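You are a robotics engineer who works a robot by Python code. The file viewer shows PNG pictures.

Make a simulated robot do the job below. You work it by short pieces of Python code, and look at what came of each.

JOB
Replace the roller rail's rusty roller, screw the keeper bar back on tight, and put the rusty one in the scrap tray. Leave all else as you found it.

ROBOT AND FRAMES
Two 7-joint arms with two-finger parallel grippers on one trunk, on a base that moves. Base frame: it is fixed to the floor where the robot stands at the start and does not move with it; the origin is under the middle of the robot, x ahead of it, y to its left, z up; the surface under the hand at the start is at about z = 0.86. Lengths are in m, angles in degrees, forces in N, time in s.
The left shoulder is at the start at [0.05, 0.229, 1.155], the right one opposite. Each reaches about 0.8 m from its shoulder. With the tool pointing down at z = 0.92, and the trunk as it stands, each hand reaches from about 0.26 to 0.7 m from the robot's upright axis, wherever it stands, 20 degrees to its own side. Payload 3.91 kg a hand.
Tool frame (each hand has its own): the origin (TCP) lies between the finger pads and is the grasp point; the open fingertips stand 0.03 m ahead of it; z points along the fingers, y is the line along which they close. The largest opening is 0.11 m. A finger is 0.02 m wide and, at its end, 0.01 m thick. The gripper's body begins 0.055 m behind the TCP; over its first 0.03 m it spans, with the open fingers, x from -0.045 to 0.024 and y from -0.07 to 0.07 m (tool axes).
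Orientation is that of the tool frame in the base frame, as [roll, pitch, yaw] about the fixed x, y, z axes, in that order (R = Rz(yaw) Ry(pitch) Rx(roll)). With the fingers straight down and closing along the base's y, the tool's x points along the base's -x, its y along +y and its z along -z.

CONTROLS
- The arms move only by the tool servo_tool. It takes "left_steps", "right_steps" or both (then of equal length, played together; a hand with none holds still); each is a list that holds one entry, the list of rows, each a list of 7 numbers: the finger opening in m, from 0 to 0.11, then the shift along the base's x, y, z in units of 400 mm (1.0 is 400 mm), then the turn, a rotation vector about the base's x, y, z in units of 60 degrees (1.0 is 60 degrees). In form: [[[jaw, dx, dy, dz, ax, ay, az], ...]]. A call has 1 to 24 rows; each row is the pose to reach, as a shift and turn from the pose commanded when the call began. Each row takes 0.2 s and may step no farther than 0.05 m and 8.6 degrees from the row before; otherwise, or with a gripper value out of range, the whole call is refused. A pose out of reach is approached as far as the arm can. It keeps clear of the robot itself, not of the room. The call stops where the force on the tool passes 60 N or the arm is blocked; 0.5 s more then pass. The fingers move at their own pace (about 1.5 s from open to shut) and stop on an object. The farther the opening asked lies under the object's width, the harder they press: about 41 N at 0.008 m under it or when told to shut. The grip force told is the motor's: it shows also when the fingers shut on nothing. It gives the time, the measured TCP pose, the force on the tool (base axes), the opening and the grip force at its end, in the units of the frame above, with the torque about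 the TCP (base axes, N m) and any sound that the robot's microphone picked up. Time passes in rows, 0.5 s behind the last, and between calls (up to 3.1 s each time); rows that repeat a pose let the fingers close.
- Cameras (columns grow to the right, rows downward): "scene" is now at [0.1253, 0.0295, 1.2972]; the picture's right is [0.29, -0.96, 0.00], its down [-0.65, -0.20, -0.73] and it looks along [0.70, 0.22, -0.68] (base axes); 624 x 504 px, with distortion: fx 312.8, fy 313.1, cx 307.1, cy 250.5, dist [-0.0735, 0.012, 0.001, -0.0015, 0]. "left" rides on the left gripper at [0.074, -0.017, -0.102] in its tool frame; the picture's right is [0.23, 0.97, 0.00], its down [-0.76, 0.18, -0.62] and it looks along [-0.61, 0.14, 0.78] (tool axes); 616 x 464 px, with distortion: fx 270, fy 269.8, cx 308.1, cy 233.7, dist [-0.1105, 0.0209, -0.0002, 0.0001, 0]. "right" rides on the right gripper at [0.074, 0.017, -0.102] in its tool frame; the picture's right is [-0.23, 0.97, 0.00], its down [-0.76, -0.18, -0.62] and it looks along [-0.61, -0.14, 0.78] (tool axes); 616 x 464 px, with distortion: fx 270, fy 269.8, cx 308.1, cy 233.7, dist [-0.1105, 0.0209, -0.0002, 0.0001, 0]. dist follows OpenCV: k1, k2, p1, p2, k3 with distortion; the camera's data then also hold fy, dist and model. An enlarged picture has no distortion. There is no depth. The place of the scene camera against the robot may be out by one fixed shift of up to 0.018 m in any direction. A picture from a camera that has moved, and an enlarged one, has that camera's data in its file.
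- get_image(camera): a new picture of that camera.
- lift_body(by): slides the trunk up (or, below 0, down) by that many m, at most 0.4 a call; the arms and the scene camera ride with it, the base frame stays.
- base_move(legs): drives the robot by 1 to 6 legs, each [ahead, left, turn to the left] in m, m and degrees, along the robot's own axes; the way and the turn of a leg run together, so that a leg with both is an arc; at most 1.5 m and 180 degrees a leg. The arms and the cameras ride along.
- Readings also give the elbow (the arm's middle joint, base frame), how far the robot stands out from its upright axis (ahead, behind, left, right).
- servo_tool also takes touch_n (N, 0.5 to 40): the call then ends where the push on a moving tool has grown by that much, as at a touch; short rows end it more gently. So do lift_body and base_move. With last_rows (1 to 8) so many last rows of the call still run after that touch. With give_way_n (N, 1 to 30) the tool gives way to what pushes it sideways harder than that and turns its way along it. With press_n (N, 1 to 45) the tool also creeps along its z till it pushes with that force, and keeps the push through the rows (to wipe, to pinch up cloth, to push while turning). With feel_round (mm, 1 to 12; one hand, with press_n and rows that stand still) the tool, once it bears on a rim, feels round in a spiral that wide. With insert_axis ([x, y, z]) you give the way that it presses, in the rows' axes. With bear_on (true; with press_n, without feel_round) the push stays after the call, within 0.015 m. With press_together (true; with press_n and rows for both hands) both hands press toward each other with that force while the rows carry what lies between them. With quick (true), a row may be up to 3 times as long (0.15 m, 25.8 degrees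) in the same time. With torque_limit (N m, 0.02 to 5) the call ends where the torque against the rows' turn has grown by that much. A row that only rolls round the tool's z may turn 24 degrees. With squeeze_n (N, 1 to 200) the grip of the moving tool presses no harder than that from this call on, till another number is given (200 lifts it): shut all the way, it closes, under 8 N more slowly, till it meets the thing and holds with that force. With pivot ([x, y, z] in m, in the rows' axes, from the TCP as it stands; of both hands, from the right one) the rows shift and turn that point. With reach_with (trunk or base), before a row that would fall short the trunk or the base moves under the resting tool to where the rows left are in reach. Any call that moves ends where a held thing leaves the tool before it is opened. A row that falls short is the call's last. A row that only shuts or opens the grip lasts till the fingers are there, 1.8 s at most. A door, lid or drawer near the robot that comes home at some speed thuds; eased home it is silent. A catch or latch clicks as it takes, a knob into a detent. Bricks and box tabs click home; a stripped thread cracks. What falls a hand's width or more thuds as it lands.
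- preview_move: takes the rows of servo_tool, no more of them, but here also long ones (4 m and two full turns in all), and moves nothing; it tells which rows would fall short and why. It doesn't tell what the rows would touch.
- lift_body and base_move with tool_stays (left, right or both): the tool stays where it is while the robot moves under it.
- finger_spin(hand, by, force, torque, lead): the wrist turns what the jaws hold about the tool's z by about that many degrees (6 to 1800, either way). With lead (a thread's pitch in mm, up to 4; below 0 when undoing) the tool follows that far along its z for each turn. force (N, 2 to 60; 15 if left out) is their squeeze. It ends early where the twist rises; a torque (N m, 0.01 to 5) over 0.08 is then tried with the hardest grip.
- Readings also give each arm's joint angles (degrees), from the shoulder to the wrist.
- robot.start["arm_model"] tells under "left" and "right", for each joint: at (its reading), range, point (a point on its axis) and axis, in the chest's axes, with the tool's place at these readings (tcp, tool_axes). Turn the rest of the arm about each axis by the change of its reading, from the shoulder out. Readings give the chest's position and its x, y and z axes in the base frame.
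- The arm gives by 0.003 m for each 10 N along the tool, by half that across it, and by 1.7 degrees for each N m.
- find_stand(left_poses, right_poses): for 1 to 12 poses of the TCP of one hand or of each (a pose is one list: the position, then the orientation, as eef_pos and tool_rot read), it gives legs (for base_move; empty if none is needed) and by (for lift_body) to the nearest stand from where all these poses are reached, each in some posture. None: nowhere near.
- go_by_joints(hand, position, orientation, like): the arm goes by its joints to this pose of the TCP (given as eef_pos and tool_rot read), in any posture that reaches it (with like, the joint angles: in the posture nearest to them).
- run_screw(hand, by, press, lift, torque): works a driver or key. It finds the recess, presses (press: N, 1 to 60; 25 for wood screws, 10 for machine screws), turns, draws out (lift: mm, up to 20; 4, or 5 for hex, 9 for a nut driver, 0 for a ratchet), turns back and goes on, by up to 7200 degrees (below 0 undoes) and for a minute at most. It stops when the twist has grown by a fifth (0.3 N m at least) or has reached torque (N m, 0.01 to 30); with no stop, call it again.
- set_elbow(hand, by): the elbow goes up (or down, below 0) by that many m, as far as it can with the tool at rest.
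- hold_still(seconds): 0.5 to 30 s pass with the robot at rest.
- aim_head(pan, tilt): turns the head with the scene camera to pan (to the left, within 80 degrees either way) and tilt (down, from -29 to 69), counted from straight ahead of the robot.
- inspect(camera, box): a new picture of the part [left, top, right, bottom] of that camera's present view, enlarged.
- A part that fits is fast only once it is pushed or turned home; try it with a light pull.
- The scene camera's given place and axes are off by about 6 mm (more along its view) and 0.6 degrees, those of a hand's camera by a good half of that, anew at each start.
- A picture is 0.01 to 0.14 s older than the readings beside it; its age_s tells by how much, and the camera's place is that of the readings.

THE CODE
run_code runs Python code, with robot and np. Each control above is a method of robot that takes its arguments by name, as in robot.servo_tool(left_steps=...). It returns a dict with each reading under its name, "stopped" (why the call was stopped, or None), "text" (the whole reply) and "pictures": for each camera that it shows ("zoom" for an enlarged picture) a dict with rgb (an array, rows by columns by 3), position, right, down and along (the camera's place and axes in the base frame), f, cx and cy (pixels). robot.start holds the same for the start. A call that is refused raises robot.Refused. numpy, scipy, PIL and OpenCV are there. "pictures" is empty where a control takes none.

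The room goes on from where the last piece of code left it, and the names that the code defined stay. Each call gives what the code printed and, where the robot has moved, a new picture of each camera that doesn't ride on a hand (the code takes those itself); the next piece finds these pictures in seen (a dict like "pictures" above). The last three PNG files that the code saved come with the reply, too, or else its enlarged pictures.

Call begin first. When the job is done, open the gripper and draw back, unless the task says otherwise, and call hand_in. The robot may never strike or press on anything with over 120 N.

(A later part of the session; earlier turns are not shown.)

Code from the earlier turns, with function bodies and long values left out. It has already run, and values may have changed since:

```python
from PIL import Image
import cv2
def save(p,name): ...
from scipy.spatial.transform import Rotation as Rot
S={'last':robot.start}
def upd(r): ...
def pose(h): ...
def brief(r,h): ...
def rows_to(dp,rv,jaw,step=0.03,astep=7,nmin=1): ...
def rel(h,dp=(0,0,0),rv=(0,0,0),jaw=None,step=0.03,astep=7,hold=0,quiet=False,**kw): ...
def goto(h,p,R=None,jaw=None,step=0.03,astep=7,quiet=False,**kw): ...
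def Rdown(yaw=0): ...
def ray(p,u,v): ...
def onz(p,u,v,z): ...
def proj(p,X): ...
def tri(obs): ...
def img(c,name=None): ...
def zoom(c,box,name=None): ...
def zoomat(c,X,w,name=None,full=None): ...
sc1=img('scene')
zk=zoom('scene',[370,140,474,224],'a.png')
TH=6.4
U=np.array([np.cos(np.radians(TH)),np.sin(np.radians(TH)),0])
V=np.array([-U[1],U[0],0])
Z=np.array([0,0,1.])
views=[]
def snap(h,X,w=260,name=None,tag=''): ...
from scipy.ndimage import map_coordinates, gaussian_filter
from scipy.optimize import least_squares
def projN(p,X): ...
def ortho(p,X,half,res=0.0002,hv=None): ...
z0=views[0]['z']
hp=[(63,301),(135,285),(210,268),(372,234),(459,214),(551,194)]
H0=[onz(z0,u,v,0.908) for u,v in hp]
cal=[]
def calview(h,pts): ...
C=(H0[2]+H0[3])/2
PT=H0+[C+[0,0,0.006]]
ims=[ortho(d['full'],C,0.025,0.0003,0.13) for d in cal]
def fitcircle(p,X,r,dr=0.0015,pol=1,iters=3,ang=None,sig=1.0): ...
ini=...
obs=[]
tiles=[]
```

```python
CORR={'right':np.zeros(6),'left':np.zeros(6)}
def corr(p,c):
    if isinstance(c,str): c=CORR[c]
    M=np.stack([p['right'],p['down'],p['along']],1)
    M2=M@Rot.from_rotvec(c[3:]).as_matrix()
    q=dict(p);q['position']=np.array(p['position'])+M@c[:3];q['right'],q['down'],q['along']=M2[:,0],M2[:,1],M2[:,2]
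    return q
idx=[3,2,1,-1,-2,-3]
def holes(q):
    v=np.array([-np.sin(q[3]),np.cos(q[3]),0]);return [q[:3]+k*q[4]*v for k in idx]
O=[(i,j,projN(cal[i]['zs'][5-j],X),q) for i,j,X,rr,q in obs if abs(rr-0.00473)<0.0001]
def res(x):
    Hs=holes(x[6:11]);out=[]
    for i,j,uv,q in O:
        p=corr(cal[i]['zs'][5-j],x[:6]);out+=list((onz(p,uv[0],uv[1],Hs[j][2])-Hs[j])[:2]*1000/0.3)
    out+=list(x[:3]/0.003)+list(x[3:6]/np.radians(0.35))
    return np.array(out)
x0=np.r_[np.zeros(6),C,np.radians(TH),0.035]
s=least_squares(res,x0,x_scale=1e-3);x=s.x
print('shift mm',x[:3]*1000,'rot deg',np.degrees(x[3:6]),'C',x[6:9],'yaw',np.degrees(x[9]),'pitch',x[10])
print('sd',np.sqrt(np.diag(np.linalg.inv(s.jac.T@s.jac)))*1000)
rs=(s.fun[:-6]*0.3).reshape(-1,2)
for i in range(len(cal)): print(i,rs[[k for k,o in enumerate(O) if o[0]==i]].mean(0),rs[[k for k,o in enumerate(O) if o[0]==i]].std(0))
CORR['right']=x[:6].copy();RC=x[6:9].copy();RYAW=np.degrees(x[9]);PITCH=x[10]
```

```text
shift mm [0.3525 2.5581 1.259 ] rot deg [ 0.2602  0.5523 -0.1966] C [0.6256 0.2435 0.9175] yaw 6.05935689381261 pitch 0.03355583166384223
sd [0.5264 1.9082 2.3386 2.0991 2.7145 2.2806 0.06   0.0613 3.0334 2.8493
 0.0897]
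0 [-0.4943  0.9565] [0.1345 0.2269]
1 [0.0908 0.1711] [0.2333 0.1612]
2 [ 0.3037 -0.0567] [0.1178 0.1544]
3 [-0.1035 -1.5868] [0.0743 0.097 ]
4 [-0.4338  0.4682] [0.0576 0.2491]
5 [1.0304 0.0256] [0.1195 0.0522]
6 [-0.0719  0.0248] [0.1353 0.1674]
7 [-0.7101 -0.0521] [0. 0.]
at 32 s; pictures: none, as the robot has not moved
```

```python
TH=6.06
U=np.array([np.cos(np.radians(TH)),np.sin(np.radians(TH)),0]);V=np.array([-U[1],U[0],0])
r=goto('right',RC-0.05*V+0.08*Z,Rdown(TH-90),jaw=0.0)
r=rel('right',hold=4)
r=goto('right',RC-0.05*V+0.045*Z,Rdown(TH-90))
r=rel('right',[0,0,-0.03],step=0.0015,touch_n=3)
print(r['text'])
r=upd(robot.hold_still(seconds=0.6));brief(r,'right')
img('right','a.png')
r=rel('right',[0,0,0.03])
```

```text
right pos [0.6322, 0.1933, 0.9977] rot [179.7, -0.3, 96.0] F [0.6, -0.7, 0.0] T [0.03, 0.03, 0.0] gap 0.0001 grip 25.5 stop None
right pos [0.6323, 0.1933, 0.9975] rot [179.7, -0.2, 95.8] F [-0.1, -0.7, -1.0] T [-0.02, -0.03, 0.02] gap 0.0001 grip 24.8 stop None
right pos [0.6311, 0.1953, 0.9608] rot [-179.7, 0.3, 96.3] F [0.2, 0.4, -0.4] T [0.0, -0.03, -0.01] gap 0.0001 grip 24.9 stop None
right pos [0.6299, 0.1944, 0.9455] rot [-179.8, 0.3, 96.3] F [0.1, 0.2, 1.1] T [0.0, 0.01, 0.01] gap 0.0001 grip 25.5 stop stopped in row 13 (right hand): the force on the tool changed by as much as was asked; the commanded pose now lies on the row's line, as far along as the tool got
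clock: 40.0
left_eef_pos: [0.3949, 0.5786, 1.122]
left_tool_rot: [179.9, 0.1, -173.6]
left_force: [1.3, -0.1, -0.1]
left_torque: [0.01, -0.02, 0.0]
left_finger_gap: 0.1101
left_grasp_force: 0.1
left_joint angles: [-8.3, 116.9, 24.3, 115.4, 120.3, -91.0, 33.3]
left_elbow: [0.1185, 0.6989, 1.296]
right_eef_pos: [0.6299, 0.1944, 0.9455]
right_tool_rot: [-179.8, 0.3, 96.3]
right_force: [0.1, 0.2, 1.1]
right_torque: [0.0, 0.01, 0.01]
right_finger_gap: 0.0001
right_grasp_force: 25.5
right_joint angles: [86.5, 15.3, -87.4, 70.9, -93.8, 90.9, -34.5]
right_elbow: [0.4725, -0.06, 1.1358]
right joints allow a turn about the tool's z of: [210.0, -130.0]
trunk travel left (down, up): [-0.373, 0.13]
robot x, y, heading: [0.0898, 0.1923, 6.3]
stands out: [0.596, 0.295, 0.575, 0.355]
chest position: [0.0863, 0.1893, 1.1529]
chest axes: [[0.9937, 0.1121, 0.0001], [-0.1121, 0.9937, 0.0], [-0.0001, 0.0, 1.0]]
head pan, tilt: [-0.1, 45.0]
stops so far: 1
stopped in row 13 (right hand): the force on the tool changed by as much as was asked; the commanded pose now lies on the row's line, as far along as the tool got
right pos [0.6299, 0.1943, 0.9455] rot [-179.8, 0.3, 96.3] F [-0.6, 0.0, -0.1] T [0.01, 0.01, -0.04] gap 0.0001 grip 25.1 stop None
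right pos [0.6289, 0.1965, 0.9761] rot [-179.8, 0.3, 96.3] F [-0.4, 0.0, 1.2] T [0.0, 0.03, 0.01] gap 0.0001 grip 25.4 stop None
at 41 s; pictures: scene, a.png
```

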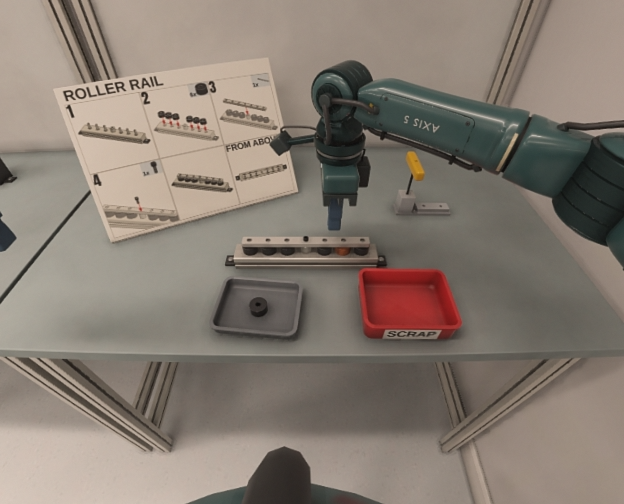

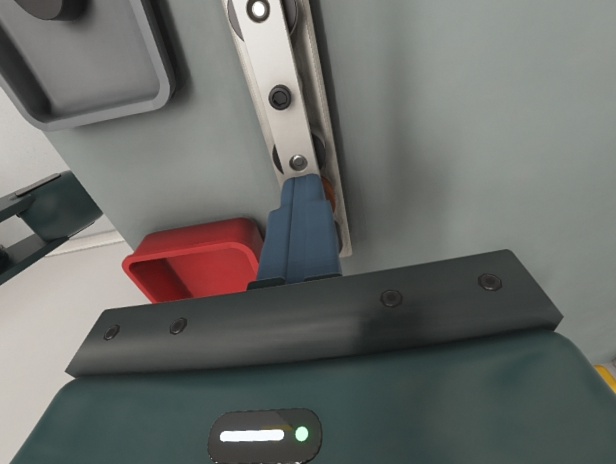

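```python
def res2(x):
    Hs=holes(x[6:11]);out=[];N=x[11:].reshape(-1,6)
    for i,j,uv,q in O:
        p=corr(corr(cal[i]['zs'][5-j],x[:6]),N[i]);out+=list((onz(p,uv[0],uv[1],Hs[j][2])-Hs[j])[:2]*1000/0.06)
    out+=list(x[:3]/0.003)+list(x[3:6]/np.radians(0.35))+[(x[8]-0.9153)/0.0007]
    out+=list((N[:,:3]/0.0005).ravel())+list((N[:,3:]/np.radians(0.15)).ravel())
    return np.array(out)
s=least_squares(res2,np.r_[x,np.zeros(6*len(cal))],x_scale=1e-3);x2=s.x
print('shift mm',x2[:3]*1000,'rot deg',np.degrees(x2[3:6]),'C',x2[6:9],'yaw',np.degrees(x2[9]),'pitch',x2[10])
print('sd',np.sqrt(np.diag(np.linalg.inv(s.jac.T@s.jac)))[:11]*1000, 'rms',s.fun[:2*len(O)].std()*0.06)
N=x2[11:].reshape(-1,6);print(N[:,:3]*1000,np.degrees(N[:,3:]))
CORR['right']=x2[:6].copy();RC=x2[6:9].copy();RYAW=np.degrees(x2[9]);PITCH=x2[10]
# scene offset from rail
print('scene screw',onz(sc1,305.5,238.5,0.9213))
a=onz(zk,152,434,0.866);b=onz(zk,243,433,0.866);print(a,b,np.linalg.norm(a-b))
for zz in (0.9,0.91,0.92): print(zz,onz(zk,216,326,zz))
for zz in (0.97,0.98,0.99,1.0,1.01): print(zz,onz(zk,268,137,zz),onz(zk,245,82,zz),onz(zk,295,202,zz))
```

```text
shift mm [2.1425 0.1447 3.0009] rot deg [-0.0325 -0.0074 -0.0684] C [0.6254 0.2434 0.9154] yaw 5.684970797732582 pitch 0.033505083227507566
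sd [0.4974 0.7117 1.6464 1.9757 3.4579 4.315  0.2582 0.2288 0.6866 5.4917
 0.2868] rms 0.02021481240592998
[[-0.6048  0.0584  0.6439]
 [-0.1201 -0.152   0.7222]
 [ 0.1877  0.0956 -0.4553]
 [ 0.5119 -0.5958 -0.6115]
 [ 0.1939  0.2641 -0.4252]
 [-0.2852  0.3616  0.3414]
 [ 0.096   0.1095 -0.1019]
 [ 0.0801 -0.1374 -0.0301]] [[-0.0629 -0.0724 -0.0656]
 [ 0.0249  0.01   -0.1074]
 [ 0.0255 -0.0406  0.0904]
 [ 0.1449  0.1217 -0.0071]
 [-0.0182  0.0431  0.0337]
 [-0.1416 -0.1208  0.0326]
 [-0.0214  0.0313  0.017 ]
 [ 0.0429  0.0264 -0.0062]]
scene screw [0.6104 0.2512 0.9213]
[0.7764 0.0687 0.866 ] [0.7809 0.0338 0.866 ] 0.0351477026598001
0.9 [0.8013 0.0493 0.9   ]
0.91 [0.7863 0.0532 0.91  ]
0.92 [0.7713 0.0572 0.92  ]
0.97 [0.8179 0.0448 0.97  ] [0.8588 0.0478 0.97  ] [0.7739 0.0417 0.97  ]
0.98 [0.7991 0.0498 0.98  ] [0.8388 0.0526 0.98  ] [0.7564 0.0467 0.98  ]
0.99 [0.7803 0.0547 0.99  ] [0.8187 0.0575 0.99  ] [0.739  0.0518 0.99  ]
1.0 [0.7615 0.0597 1.    ] [0.7986 0.0624 1.    ] [0.7216 0.0568 1.    ]
1.01 [0.7427 0.0646 1.01  ] [0.7786 0.0672 1.01  ] [0.7042 0.0619 1.01  ]
at 41 s; pictures: none, as the robot has not moved
```

```python
save(cal[6]['full'],'a.png')
print(robot.find_stand(right_poses=[[0.80,0.045,1.08,180,0,-174],[0.80,0.045,0.99,180,0,-174],[0.625,0.243,1.05,180,0,-174]],left_poses=[[0.625,0.243,0.93,180,0,96]])['text'])
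r=upd(robot.aim_head(pan=0,tilt=69)); pd=img('scene','b.png')
r=upd(robot.aim_head(pan=0,tilt=45))
```

```text
legs: [[0.225, 0.0, 0.0]]
by: 0.0
at 44 s; pictures: scene, a.png, b.png
```

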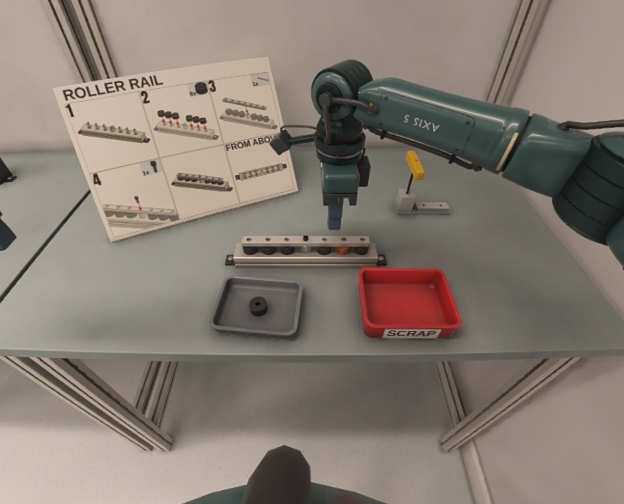

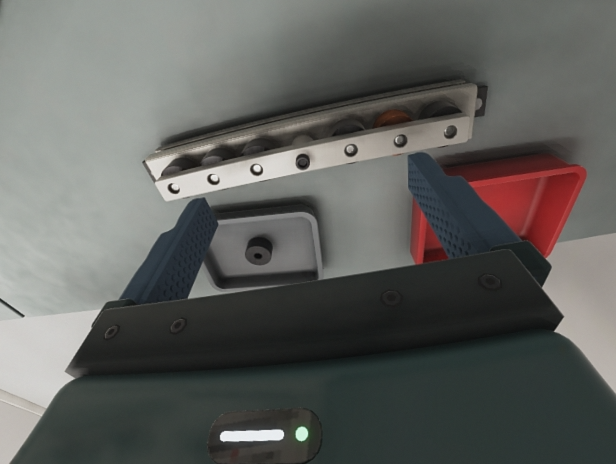

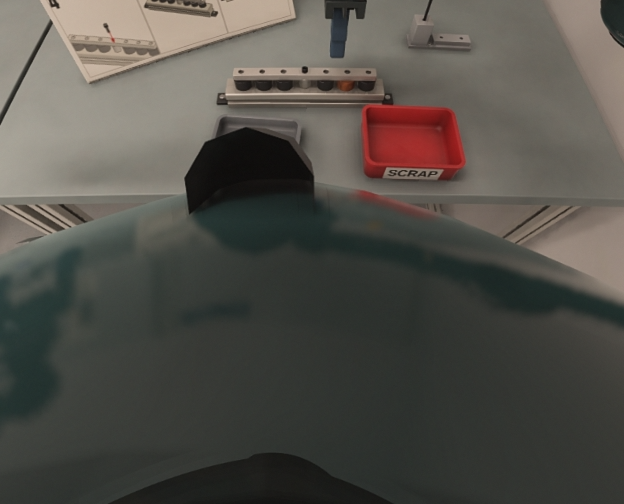

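```python
PL0,RL0=pose('left')
Rl=Rdown(TH-105)
d=Rl.apply([-1,0,0]); ax=np.cross([0,0,-1],d)
Rl=Rot.from_rotvec(ax*np.radians(25))*Rl
r=goto('left',PL0,Rl); print(r['left_joint angles'],r['left_elbow'])
pl=img('left','a.png')
```

```text
left pos [0.3954, 0.5779, 1.1222] rot [-180.0, 25.1, 80.8] F [-0.8, 0.1, 0.1] T [-0.01, 0.0, -0.01] gap 0.1101 grip 0.1 stop None
[-18.0, 104.6, 33.9, 105.0, 132.7, -96.7, -78.7] [0.123, 0.7239, 1.2305]
at 47 s; pictures: scene, a.png
```

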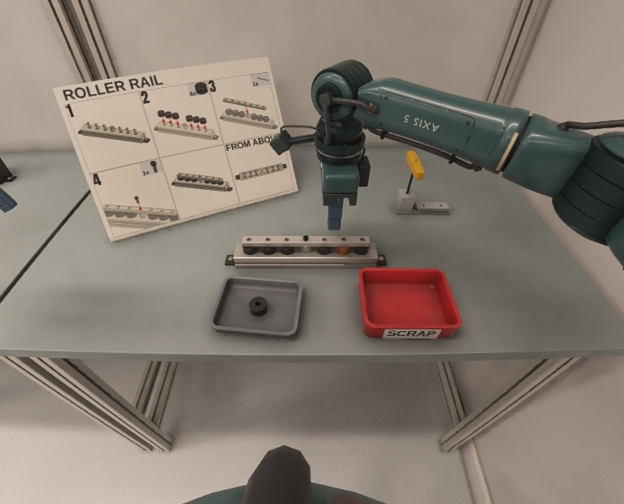

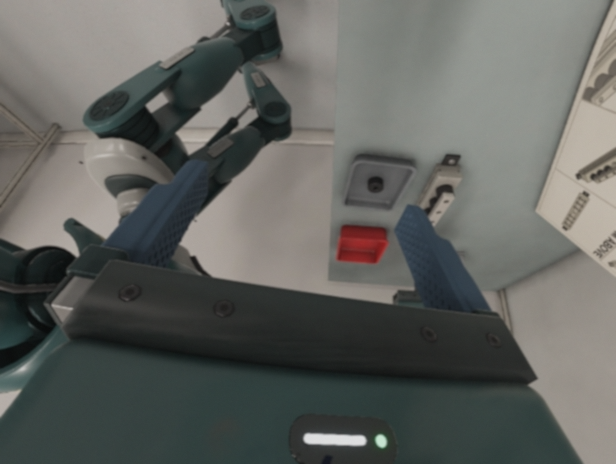

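```python
for px in [(185,150),(170,175),(290,120),(282,40),(335,150)]:
    print(px,[ (round(float(onz(pl,*px,zz)@U),3),round(float(onz(pl,*px,zz)@V),3)) for zz in (0.1,0.7,0.86)])
r=goto('left',PL0+0.03*U,Rdown(TH-90))
r=rel('right',[0,0,0.06],jaw=0.11)
r=upd(robot.base_move(legs=[[0.13,0,0]],tool_stays='right'));print(r['text'])
```

```text
(185, 150) [(-0.456, -0.475), (0.054, 0.144), (0.19, 0.309)]
(170, 175) [(-0.688, -0.717), (-0.05, 0.036), (0.12, 0.237)]
(290, 120) [(0.214, -0.256), (0.353, 0.242), (0.39, 0.375)]
(282, 40) [(0.227, 0.128), (0.359, 0.413), (0.394, 0.489)]
(335, 150) [(0.441, -0.454), (0.455, 0.153), (0.458, 0.315)]
left pos [0.4242, 0.5816, 1.1216] rot [-180.0, 0.1, 96.1] F [-0.2, -0.1, 0.4] T [0.02, -0.06, -0.02] gap 0.1101 grip 0.0 stop None
right pos [0.6286, 0.1952, 1.0372] rot [-179.8, 0.4, 96.5] F [-0.2, -0.3, 0.1] T [0.01, -0.02, -0.01] gap 0.0594 grip 1.9 stop None
clock: 52.8
left_eef_pos: [0.5503, 0.5974, 1.121]
left_tool_rot: [-179.8, 0.0, 96.2]
left_force: [1.3, -1.2, -0.2]
left_torque: [0.03, 0.0, 0.0]
left_finger_gap: 0.1101
left_grasp_force: 0.0
left_joint angles: [-19.1, 118.0, 33.1, 109.5, 118.7, -91.5, -57.9]
left_elbow: [0.2726, 0.7129, 1.2934]
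right_eef_pos: [0.6283, 0.1949, 1.0364]
right_tool_rot: [-179.9, 0.3, 96.6]
right_force: [0.5, 0.0, 0.5]
right_torque: [0.0, -0.01, 0.0]
right_finger_gap: 0.1099
right_grasp_force: 0.1
right_joint angles: [93.6, 25.1, -80.7, 104.3, -84.1, 99.9, -10.0]
right_elbow: [0.5903, -0.0961, 1.1743]
trunk travel left (down, up): [-0.374, 0.129]
robot x, y, heading: [0.2184, 0.206, 6.6]
stands out: [0.48, 0.295, 0.57, 0.401]
chest position: [0.216, 0.2044, 1.1543]
chest axes: [[0.9935, 0.1137, -0.0005], [-0.1137, 0.9935, 0.0], [0.0005, 0.0, 1.0]]
head pan, tilt: [-0.1, 45.1]
stops so far: 1
at 53 s; pictures: scene
```

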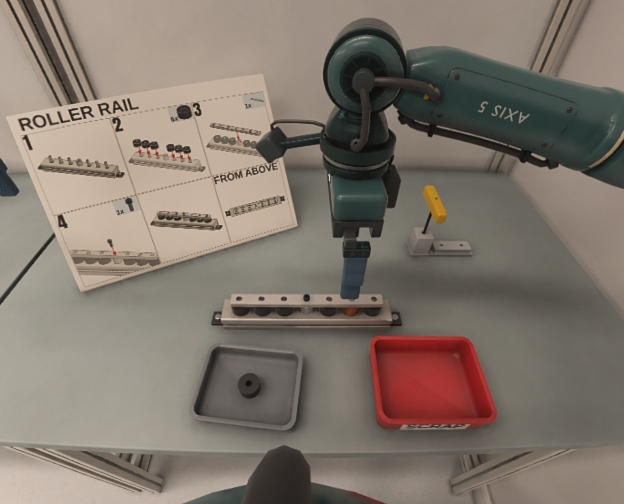

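```python
r=goto('right',[0.64,0.17,1.09],Rdown(TH-45))
K0=np.array([0.80,0.046,1.0])
kv=[]
for dp,yaw in [((-0.06,0.0,0.09),0),((0.0,0.0,0.07),0),((-0.01,0.0,0.07),-60),((-0.01,-0.0,0.075),-100)]:
    r=goto('right',K0+np.array(dp),Rdown(TH+yaw));print(r['right_elbow'],r['right_joint angles'],r['stands out'])
    if r['stopped']:break
    upd(robot.hold_still(seconds=0.5))
    kv.append(snap('right',K0-[0,0,0.03],300))
Image.fromarray(np.vstack([np.hstack([kv[0]['z']['rgb'],kv[1]['z']['rgb']]),np.hstack([kv[2]['z']['rgb'],kv[3]['z']['rgb']])])).save('a.png')
print([k['z']['rgb'].shape for k in kv])
```

```text
right pos [0.6393, 0.1708, 1.092] rot [179.9, 0.1, 141.3] F [-0.1, -0.6, -0.3] T [0.01, -0.01, 0.01] gap 0.1099 grip 0.1 stop None
right pos [0.7415, 0.0464, 1.0908] rot [179.9, -0.4, -174.5] F [1.0, -0.1, 0.5] T [0.0, -0.04, -0.01] gap 0.1099 grip 0.1 stop None
[0.5537, -0.1717, 1.2044] [100.9, 40.7, -83.3, 85.9, -82.1, 104.5, -132.2] [0.555, 0.295, 0.571, 0.482]
right pos [0.7984, 0.0461, 1.0693] rot [179.9, -0.2, -173.6] F [-0.2, 0.3, -0.2] T [-0.03, 0.0, 0.01] gap 0.1099 grip 0.0 stop None
[0.5742, -0.14, 1.1972] [98.5, 33.7, -84.9, 69.8, -86.5, 101.7, -143.0] [0.61, 0.295, 0.571, 0.449]
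right pos [0.7902, 0.0451, 1.0688] rot [-180.0, 0.2, 125.9] F [0.1, -0.1, -0.1] T [0.0, 0.0, -0.01] gap 0.1099 grip 0.0 stop None
[0.5659, -0.1483, 1.2002] [100.7, 34.9, -87.6, 72.6, -84.3, 100.8, -80.9] [0.621, 0.295, 0.57, 0.453]
right pos [0.79, 0.048, 1.0743] rot [-179.8, -0.1, 85.9] F [-0.2, 1.0, -1.6] T [0.02, -0.01, -0.01] gap 0.1099 grip 0.0 stop None
[0.5693, -0.1454, 1.2048] [101.3, 34.6, -87.7, 72.1, -83.5, 101.1, -41.2] [0.625, 0.295, 0.57, 0.452]
[(462, 616, 3), (462, 616, 3), (462, 616, 3), (462, 616, 3)]
at 63 s; pictures: scene, a.png
```

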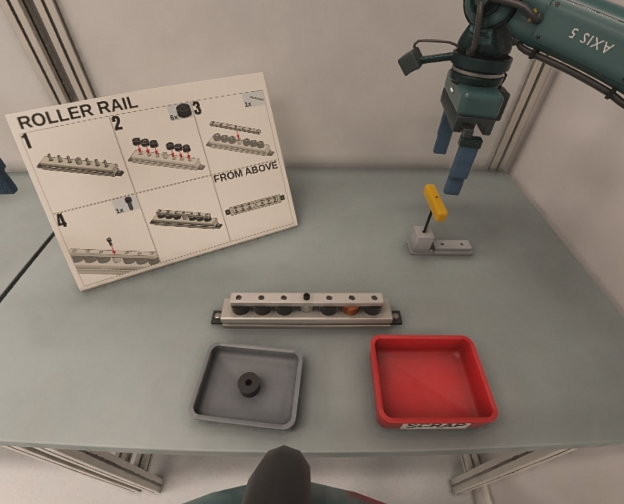

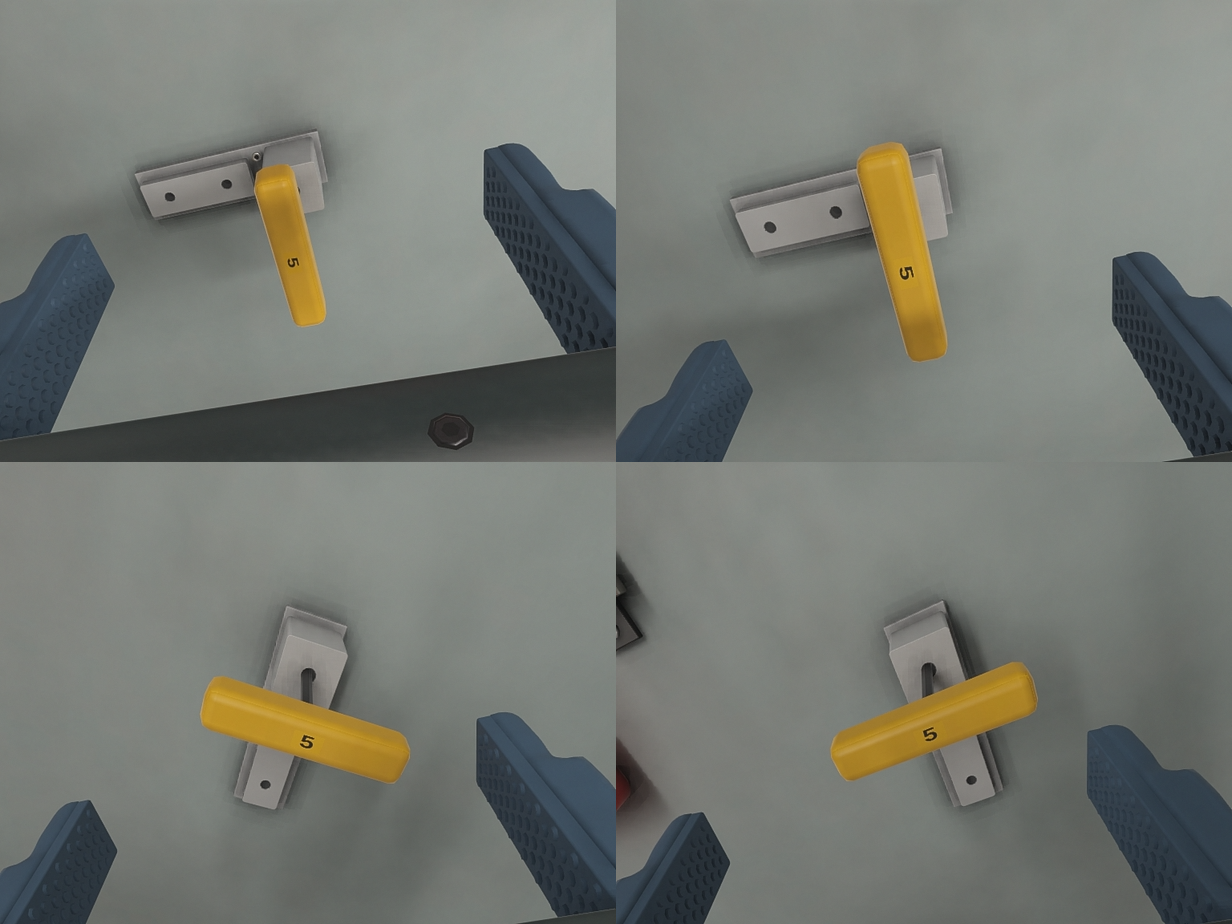

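```python
kz=[corr(k['z'],'right') for k in kv]
K5,e=tri([(kz[0],293,262.5),(kz[1],906-616,273),(kz[2],307,742-462),(kz[3],930-616,734-462)]);print('5 mark',K5,e)
KH,e=tri([(kz[2],309,675-462),(kz[3],928.5-616,669-462)]);print('key hole',KH,e)
PH2,e=tri([(kz[0],169.5,197),(kz[1],769.5-616,227.5),(kz[2],265.5,784.5-462),(kz[3],971.5-616,779.5-462)]);print('park2',PH2,e)
PH1,e=tri([(kz[0],226.5,184),(kz[1],835.5-616,212)]);print('park1',PH1,e)
ims=[ortho(k,K5,0.06,0.0002,0.025) for k in kz]
for im in ims:
    cv2.line(im,(125,0),(125,600),(0,255,0),1);cv2.line(im,(0,300),(250,300),(0,255,0),1)
Image.fromarray(np.hstack(ims)).save('a.png')
zz=zoomat('right',KH,70,'b.png')
```

```text
5 mark [0.8039 0.0407 0.987 ] [0.0005, 0.0002, 0.0008, 0.0004]
key hole [0.807  0.0435 0.9138] [0.0001, 0.0001]
park2 [ 0.8158 -0.0437  0.8729] [0.0004, 0.0004, 0.001, 0.0008]
park1 [ 0.813  -0.0045  0.8694] [0.0002, 0.0002]
at 63 s; pictures: a.png, b.png
```

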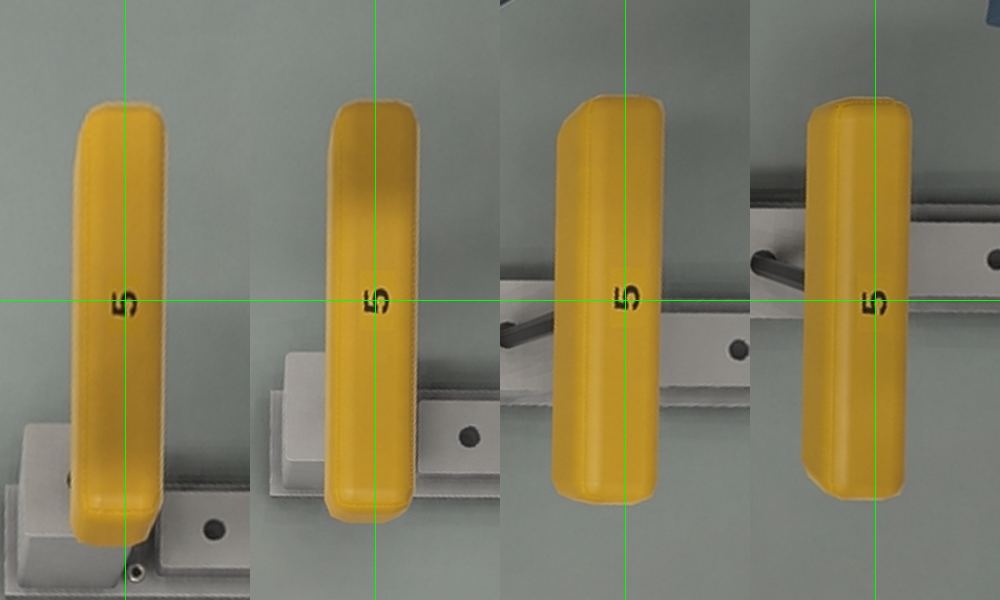

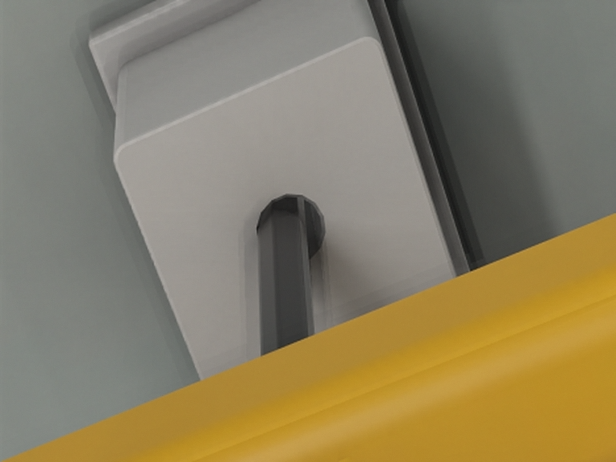

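```python
kv2=[]
for yaw in (-90,-35):
    Rr=Rdown(TH+yaw); back=Rr.apply([1,0,0])
    r=goto('right',np.array([0.805,0.042,1.04])+0.065*back,Rr)
    if r['stopped']:break
    upd(robot.hold_still(seconds=0.5))
    kv2.append(snap('right',[0.805,0.042,0.95],150))
Image.fromarray(np.hstack([k['z']['rgb'] for k in kv2])).save('a.png')
def vplane(p,X,hdir,hw,z0,z1,res=0.0001):
    a=np.arange(-hw,hw,res);b=np.arange(z1,z0,-res)
    G=np.array([X[0],X[1],0])+a[None,:,None]*np.array(hdir)+b[:,None,None]*Z
    uv=projN(p,G).astype(np.float32)
    return cv2.remap(p['rgb'],uv[...,0],uv[...,1],cv2.INTER_CUBIC)
```

```text
right pos [0.7984, 0.1037, 1.0399] rot [-179.8, -0.1, 95.9] F [0.3, 0.1, -0.8] T [0.0, 0.03, -0.01] gap 0.1099 grip 0.0 stop None
right pos [0.7484, 0.0758, 1.0381] rot [179.8, 0.1, 151.2] F [-0.5, -0.9, 0.7] T [0.0, 0.07, -0.01] gap 0.1099 grip 0.0 stop None
at 67 s; pictures: scene, a.png
```

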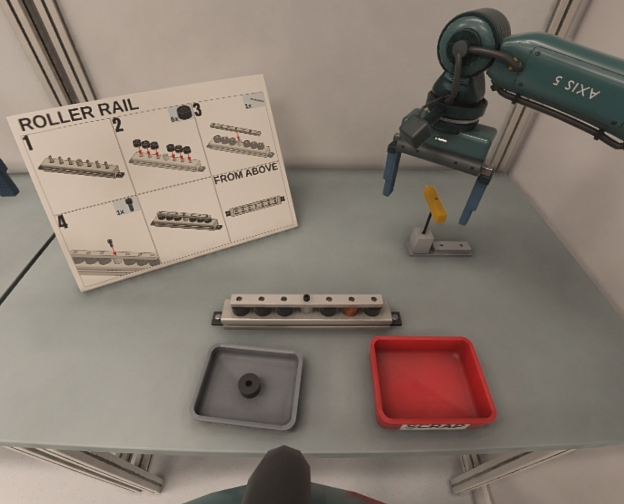

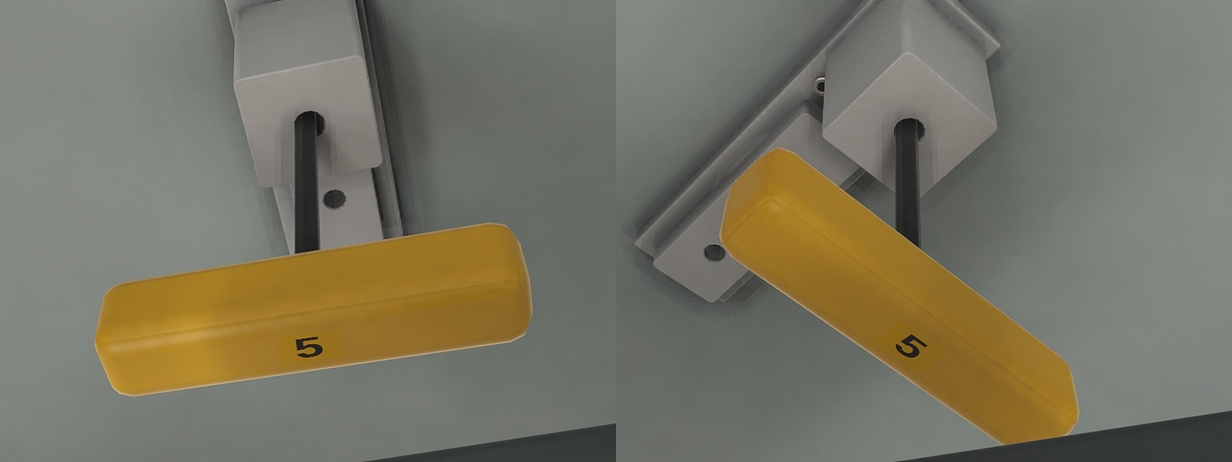

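```python
k2=[corr(k['z'],'right') for k in kv2]
print(tri([(k2[0],309,347),(k2[1],910-616,346)]))
K5,e=tri([(kz[0],293,262.5),(kz[1],906-616,273),(kz[2],307,742-462),(kz[3],930-616,734-462),(k2[0],309,347),(k2[1],910-616,346)]);print(K5,e)
KH,e=tri([(kz[2],309,675-462),(kz[3],928.5-616,669-462),(k2[0],309.5,124),(k2[1],909.5-616,130)]);print('hole',KH,e)
def shaft_line(p,u0,v0,v1,hw=22):
    g=gaussian_filter(p['rgb'].astype(float).mean(2),0.8);pts=[]
    for v in range(v0,v1,3):
        s=np.gradient(g[v,u0-hw:u0+hw]);a=s[:hw].argmin();b=s[hw:].argmax()+hw
        def sub(k): 
            y=np.abs(s[k-1:k+2]);return k+0.5*(y[0]-y[2])/(y[0]-2*y[1]+y[2])
        pts.append((v,u0-hw+(sub(a)+sub(b))/2,sub(b)-sub(a)))
    pts=np.array(pts);s=least_squares(lambda q:q[0]+q[1]*(pts[:,0]-v0)-pts[:,1],[u0,0],loss='cauchy',f_scale=0.3).x
    o,d0=ray(p,s[0],v0);o,d1=ray(p,s[0]+s[1]*(v1-v0),v1);n=np.cross(d0,d1)
    print(s,pts[:,2].mean());return o,n/np.linalg.norm(n)
pl1=shaft_line(k2[0],306,140,245);pl2=shaft_line(k2[1],907-616,146,222)
dk=np.cross(pl1[1],pl2[1]);dk/=dk[2];print('dir',dk,'lean U,V deg',np.degrees(dk@U),np.degrees(dk@V))
def at(z): return np.linalg.solve(np.array([pl1[1],pl2[1],Z]),[pl1[1]@pl1[0],pl2[1]@pl2[0],z])
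print(at(0.91),at(0.95),at(0.987))
a=onz(k2[0],110,345,0.987)
```

```text
(array([0.8051, 0.0392, 0.9838]), [0.0002, 0.0002])
[0.8044 0.0404 0.9856] [0.0005, 0.0002, 0.0007, 0.001, 0.0008, 0.0006]
hole [0.8079 0.0406 0.9036] [0.0009, 0.0011, 0.0006, 0.0004]
[304.5853   0.0233] 22.81418304816153
[289.2606   0.0176] 21.847937276193015
dir [-0.0236 -0.0064  1.    ] lean U,V deg -1.3860778689551705 -0.2239746581270381
[0.807  0.0393 0.91  ] [0.806  0.0391 0.95  ] [0.8051 0.0389 0.987 ]
at 67 s; pictures: none, as the robot has not moved
```

```python
def settle(h,p,R,n=2,tol=0.0006,**kw):
    for i in range(n):
        p0,R0=pose(h)
        if np.linalg.norm(p0-p)<tol and (R*R0.inv()).magnitude()<np.radians(0.3): break
        goto(h,p,R,quiet=True,hold=1,**kw)
    brief(S['last'],h)
RK=Rot.from_rotvec(V*np.radians(-1.6))*Rdown(TH-1.0)
PK=np.array([0.8050,0.0398,0.975])
r=goto('right',PK+[-0.002,0,0.07],RK,jaw=0.05)
r=rel('right',hold=3,quiet=True)
r=goto('right',PK,RK,step=0.01,touch_n=6)
settle('right',PK,RK)
p=img('right','a.png')
zoom('right',[200,130,420,295],'b.png')
```

```text
right pos [0.8041, 0.0391, 1.0483] rot [179.7, 1.8, -174.9] F [0.2, -0.7, 0.0] T [0.0, 0.01, -0.02] gap 0.0503 grip 0.0 stop None
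right pos [0.8055, 0.0388, 0.975] rot [-179.7, 1.8, -174.9] F [0.4, 0.4, 0.6] T [-0.01, -0.01, 0.0] gap 0.0503 grip 0.1 stop None
right pos [0.8044, 0.039, 0.9732] rot [179.8, 1.7, -174.9] F [-0.2, 0.5, -0.2] T [-0.03, 0.0, 0.01] gap 0.0503 grip 0.1 stop None
at 74 s; pictures: scene, a.png, b.png
```

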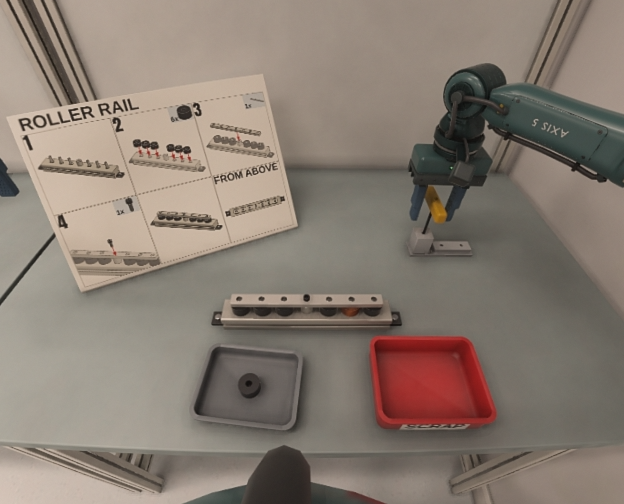

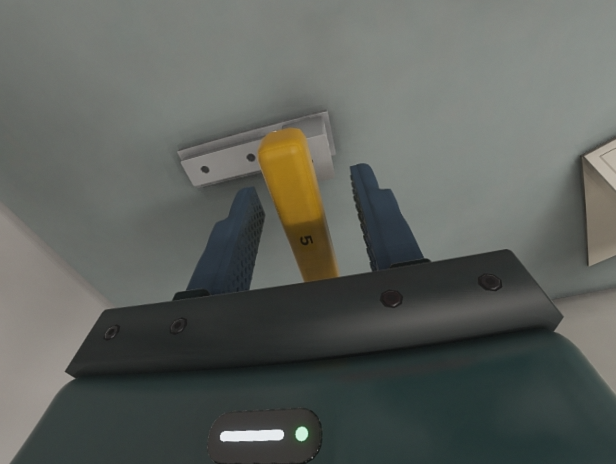

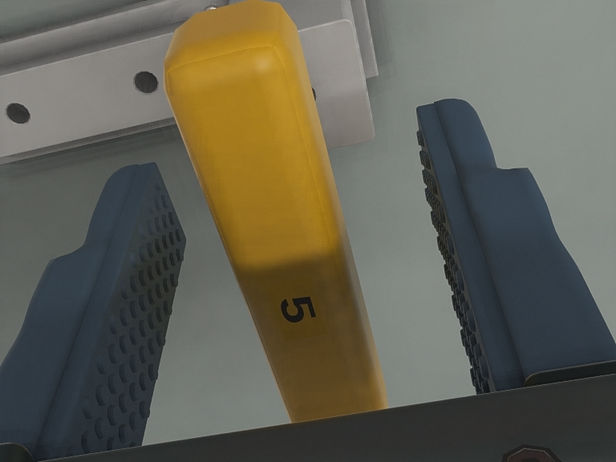

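```python
zz=zoom('right',[200,130,420,295]);zc=corr(zz,'right');P,R=pose('right')
def intool(h,p):
    P,R=pose(h);q=dict(p);Ri=R.inv()
    q['position']=Ri.apply(np.array(p['position'])-P)
    for k in('right','down','along'):q[k]=Ri.apply(p[k])
    return q
zt=intool('right',zc);print(zt['position'],intool('right',zz)['position'])
for z_ in(-0.014,-0.012,-0.010): print(onz(zt,298,309,z_))
# finger tips
for nm,pt in (('tipL',(-0.0,-0.025,0.03)),):
    pass
im=zz['rgb'].copy()
for X in [(0.01,0.025,0.03),(0.01,-0.025,0.03),(-0.01,-0.025,0.03),(-0.01,0.025,0.03),(0.01,0.025,0),(0.01,-0.025,0),(0,0,-0.012)]:
    u,v=proj(zt,X);cv2.circle(im,(int(u),int(v)),3,(0,255,0),-1)
Image.fromarray(im).save('a.png')
```

```text
[ 0.0694  0.0189 -0.0994] [ 0.0718  0.0173 -0.1016]
[-0.      0.0019 -0.014 ]
[-0.0017  0.0015 -0.012 ]
[-0.0033  0.0011 -0.01  ]
at 74 s; pictures: a.png
```

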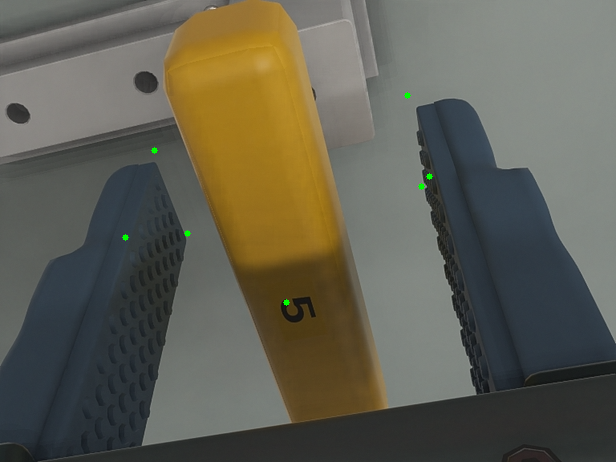

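```python
r=rel('right',jaw=0.0,hold=3)
r=upd(robot.hold_still(seconds=0.6));brief(r,'right')
PKgrip,RKgrip=pose('right')
up=-RKgrip.apply([0,0,1])
r=rel('right',up*0.02,step=0.004,touch_n=12)
if not r['stopped']:
    r=rel('right',[0,0,0.05],step=0.008,touch_n=12)
p=img('right','a.png')
zoomat('scene',[0.795,0.048,0.98],120,'b.png');
```

```text
right pos [0.8045, 0.0392, 0.9732] rot [179.7, 1.7, -175.0] F [-0.6, 1.1, 0.3] T [0.06, -0.06, -0.02] gap 0.017 grip 40.8 stop None
right pos [0.8045, 0.0392, 0.9732] rot [179.7, 1.7, -175.0] F [0.7, 0.6, 0.3] T [0.1, -0.02, 0.0] gap 0.017 grip 41.2 stop None
right pos [0.8046, 0.0399, 0.9957] rot [179.8, 1.7, -175.0] F [-0.4, 0.6, -1.0] T [0.04, -0.03, -0.03] gap 0.017 grip 41.2 stop None
right pos [0.8036, 0.0397, 1.0435] rot [179.8, 1.7, -174.9] F [0.1, -0.1, -0.3] T [0.0, 0.0, -0.02] gap 0.017 grip 41.1 stop None
at 80 s; pictures: scene, a.png, b.png
```

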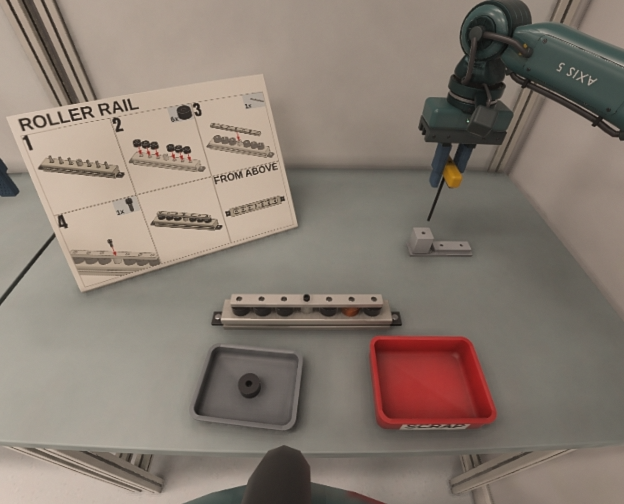

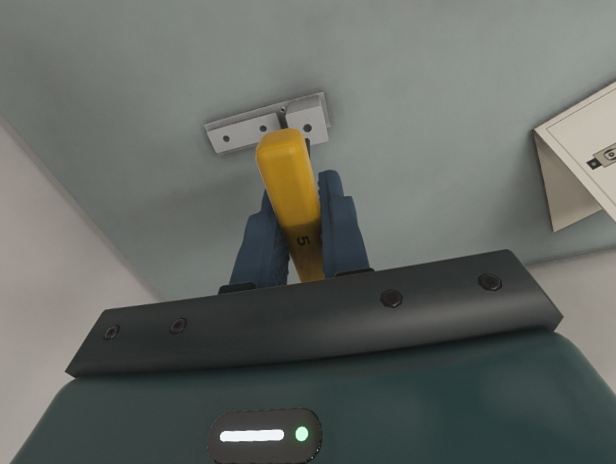

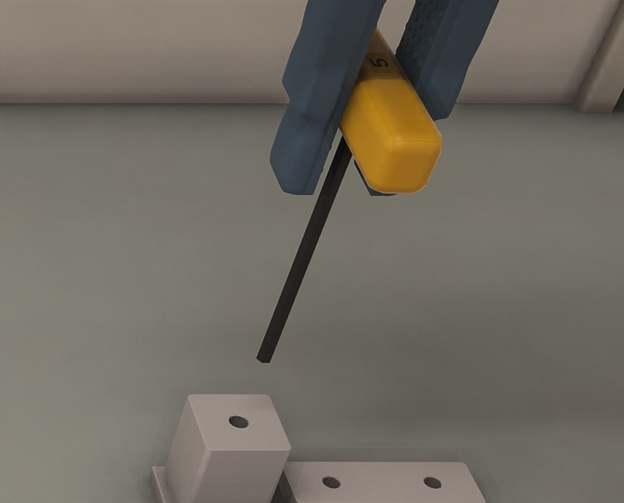

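```python
r=rel('right',[0,0,0.03])
r=goto('right',RC+[0,0,0.15],Rdown(TH-20))
tv=[]
for yaw in (-20,-110,-200):
    r=goto('right',RC+[0,0,0.15],Rdown(TH+yaw),astep=8)
    upd(robot.hold_still(seconds=0.5));P,R=pose('right')
    zs=zoomat('scene',RC+[-0.012,0.007,0.04],104)
    zh=zoom('right',[256,100,358,177])
    tv.append(dict(P=P,R=R,zs=zs,zh=zh))
    print(r['right_joint angles'],r['right_elbow'])
Image.fromarray(np.hstack([t['zs']['rgb'] for t in tv])).save('a.png')
Image.fromarray(np.hstack([t['zh']['rgb'] for t in tv])).save('b.png')
```

```text
right pos [0.8041, 0.0376, 1.0764] rot [179.8, 1.7, -174.9] F [0.3, 0.2, -0.3] T [-0.03, 0.01, 0.01] gap 0.017 grip 41.0 stop None
right pos [0.6264, 0.2468, 1.0644] rot [-179.6, 0.1, 166.3] F [-0.6, -0.3, -0.5] T [-0.02, 0.0, 0.0] gap 0.017 grip 40.8 stop None
right pos [0.6267, 0.243, 1.0649] rot [179.9, -0.2, 166.0] F [0.5, 0.8, 0.2] T [0.02, 0.04, -0.03] gap 0.017 grip 41.0 stop None
[100.7, 16.6, -84.0, 96.2, -78.6, 97.6, -78.5] [0.5956, -0.0494, 1.2108]
right pos [0.6219, 0.244, 1.0664] rot [-180.0, 0.3, 75.8] F [-0.5, 0.5, -0.2] T [-0.01, -0.05, 0.0] gap 0.017 grip 41.5 stop None
[105.6, 16.8, -89.8, 96.9, -74.5, 93.0, 11.2] [0.5887, -0.0528, 1.2357]
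right pos [0.6261, 0.2424, 1.065] rot [179.8, -0.2, -14.0] F [0.1, 0.2, 0.2] T [-0.01, -0.01, 0.0] gap 0.017 grip 41.3 stop None
[112.8, 16.3, -98.4, 96.3, -68.5, 86.3, 98.2] [0.5782, -0.0567, 1.2687]
at 91 s; pictures: scene, a.png, b.png
```

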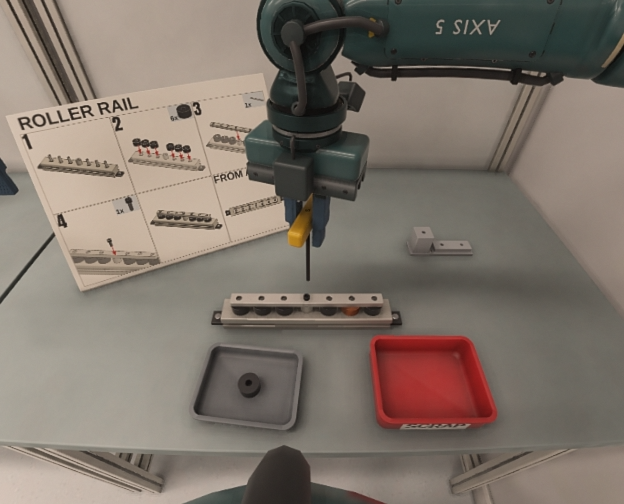

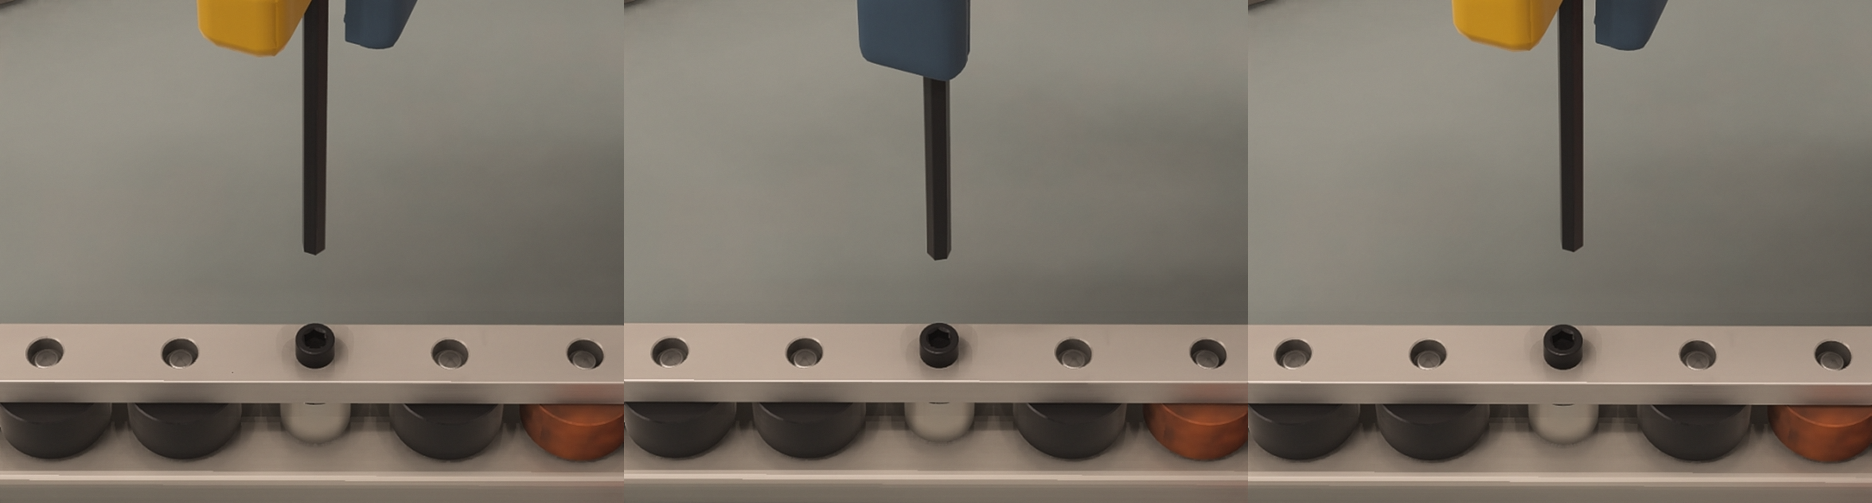

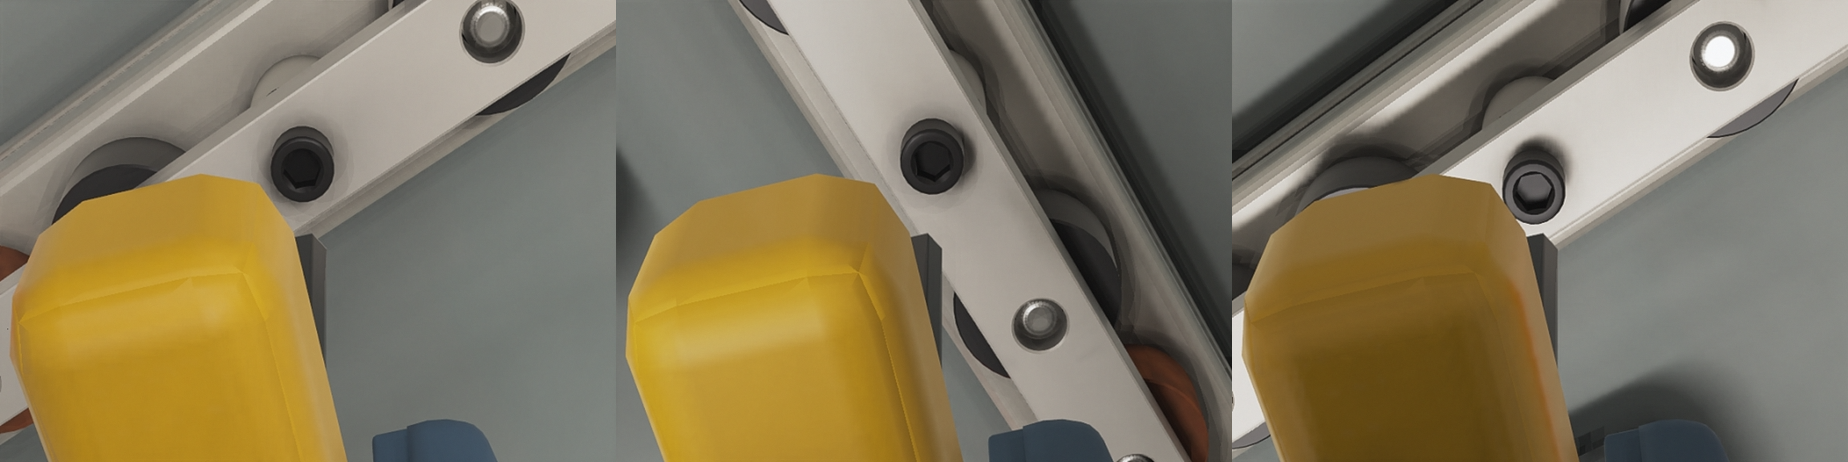

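```python
hp=[(302,171),(931-616,163),(1533-1232,192)]
SH,e=tri([(corr(t['zh'],'right'),*h) for t,h in zip(tv,hp)]);print('head',SH,e)
for t,h in zip(tv,hp): print(onz(corr(t['zh'],'right'),*h,0.9213))
# scene camera shift so that the head lands on the measured place
for t,(u,v) in zip(tv,[(314.5,250),(938.5-624,254),(1572-1248,246)]):
    zs=t['zs'];off=np.array([0.6254,0.2434,0.9213])-onz(zs,315,338,0.9213)
    o,d=ray(zs,u,v);o=o+off;ax=t['R'].apply([0,0,1])
    A=np.stack([d,-ax],1);s_=np.linalg.lstsq(A,t['P']-o,rcond=None)[0];print(off,'len',s_[1],'miss',t['R'].inv().apply(o+d*s_[0]-t['P']))
zt=intool('right',corr(tv[2]['zh'],'right'))
for L in(0.105,0.11,0.115):print(onz(zt,306,248,L))
RS=Rdown(TH-110)
r=goto('right',RC+[0,0,0.14],RS,astep=8)
PS=np.array([0.6254,0.2434,0.9213+0.110+0.008])
r=goto('right',PS,RS,step=0.005,touch_n=4)
upd(robot.hold_still(seconds=0.5))
zs=zoomat('scene',RC+[-0.012,0.007,0.02],80,'a.png');zh=zoom('right',[266,110,348,172],'b.png')
```

```text
head [0.6252 0.2432 0.9206] [0.0002, 0.0007, 0.0008]
[0.625  0.2435 0.9213]
[0.626  0.2435 0.9213]
[0.6247 0.2429 0.9213]
[ 0.0113 -0.0071  0.    ] len 0.11125773342265806 miss [0.0002 0.0006 0.1113]
[ 0.0115 -0.0071  0.    ] len 0.1084736639884487 miss [-0.0004  0.0001  0.1085]
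[ 0.011  -0.0071  0.    ] len 0.10904521938337004 miss [0.0003 0.0007 0.109 ]
[0.0029 0.0015 0.105 ]
[0.0012 0.0011 0.11  ]
[-0.0005  0.0007  0.115 ]
right pos [0.6242, 0.2442, 1.0551] rot [-179.8, 0.1, 75.8] F [0.4, -0.3, -1.2] T [0.0, -0.03, -0.02] gap 0.017 grip 41.2 stop None
right pos [0.6261, 0.2411, 1.0393] rot [179.8, -0.1, 76.5] F [0.2, 0.7, -0.3] T [0.02, -0.01, 0.01] gap 0.017 grip 40.9 stop None
at 95 s; pictures: scene, a.png, b.png
```

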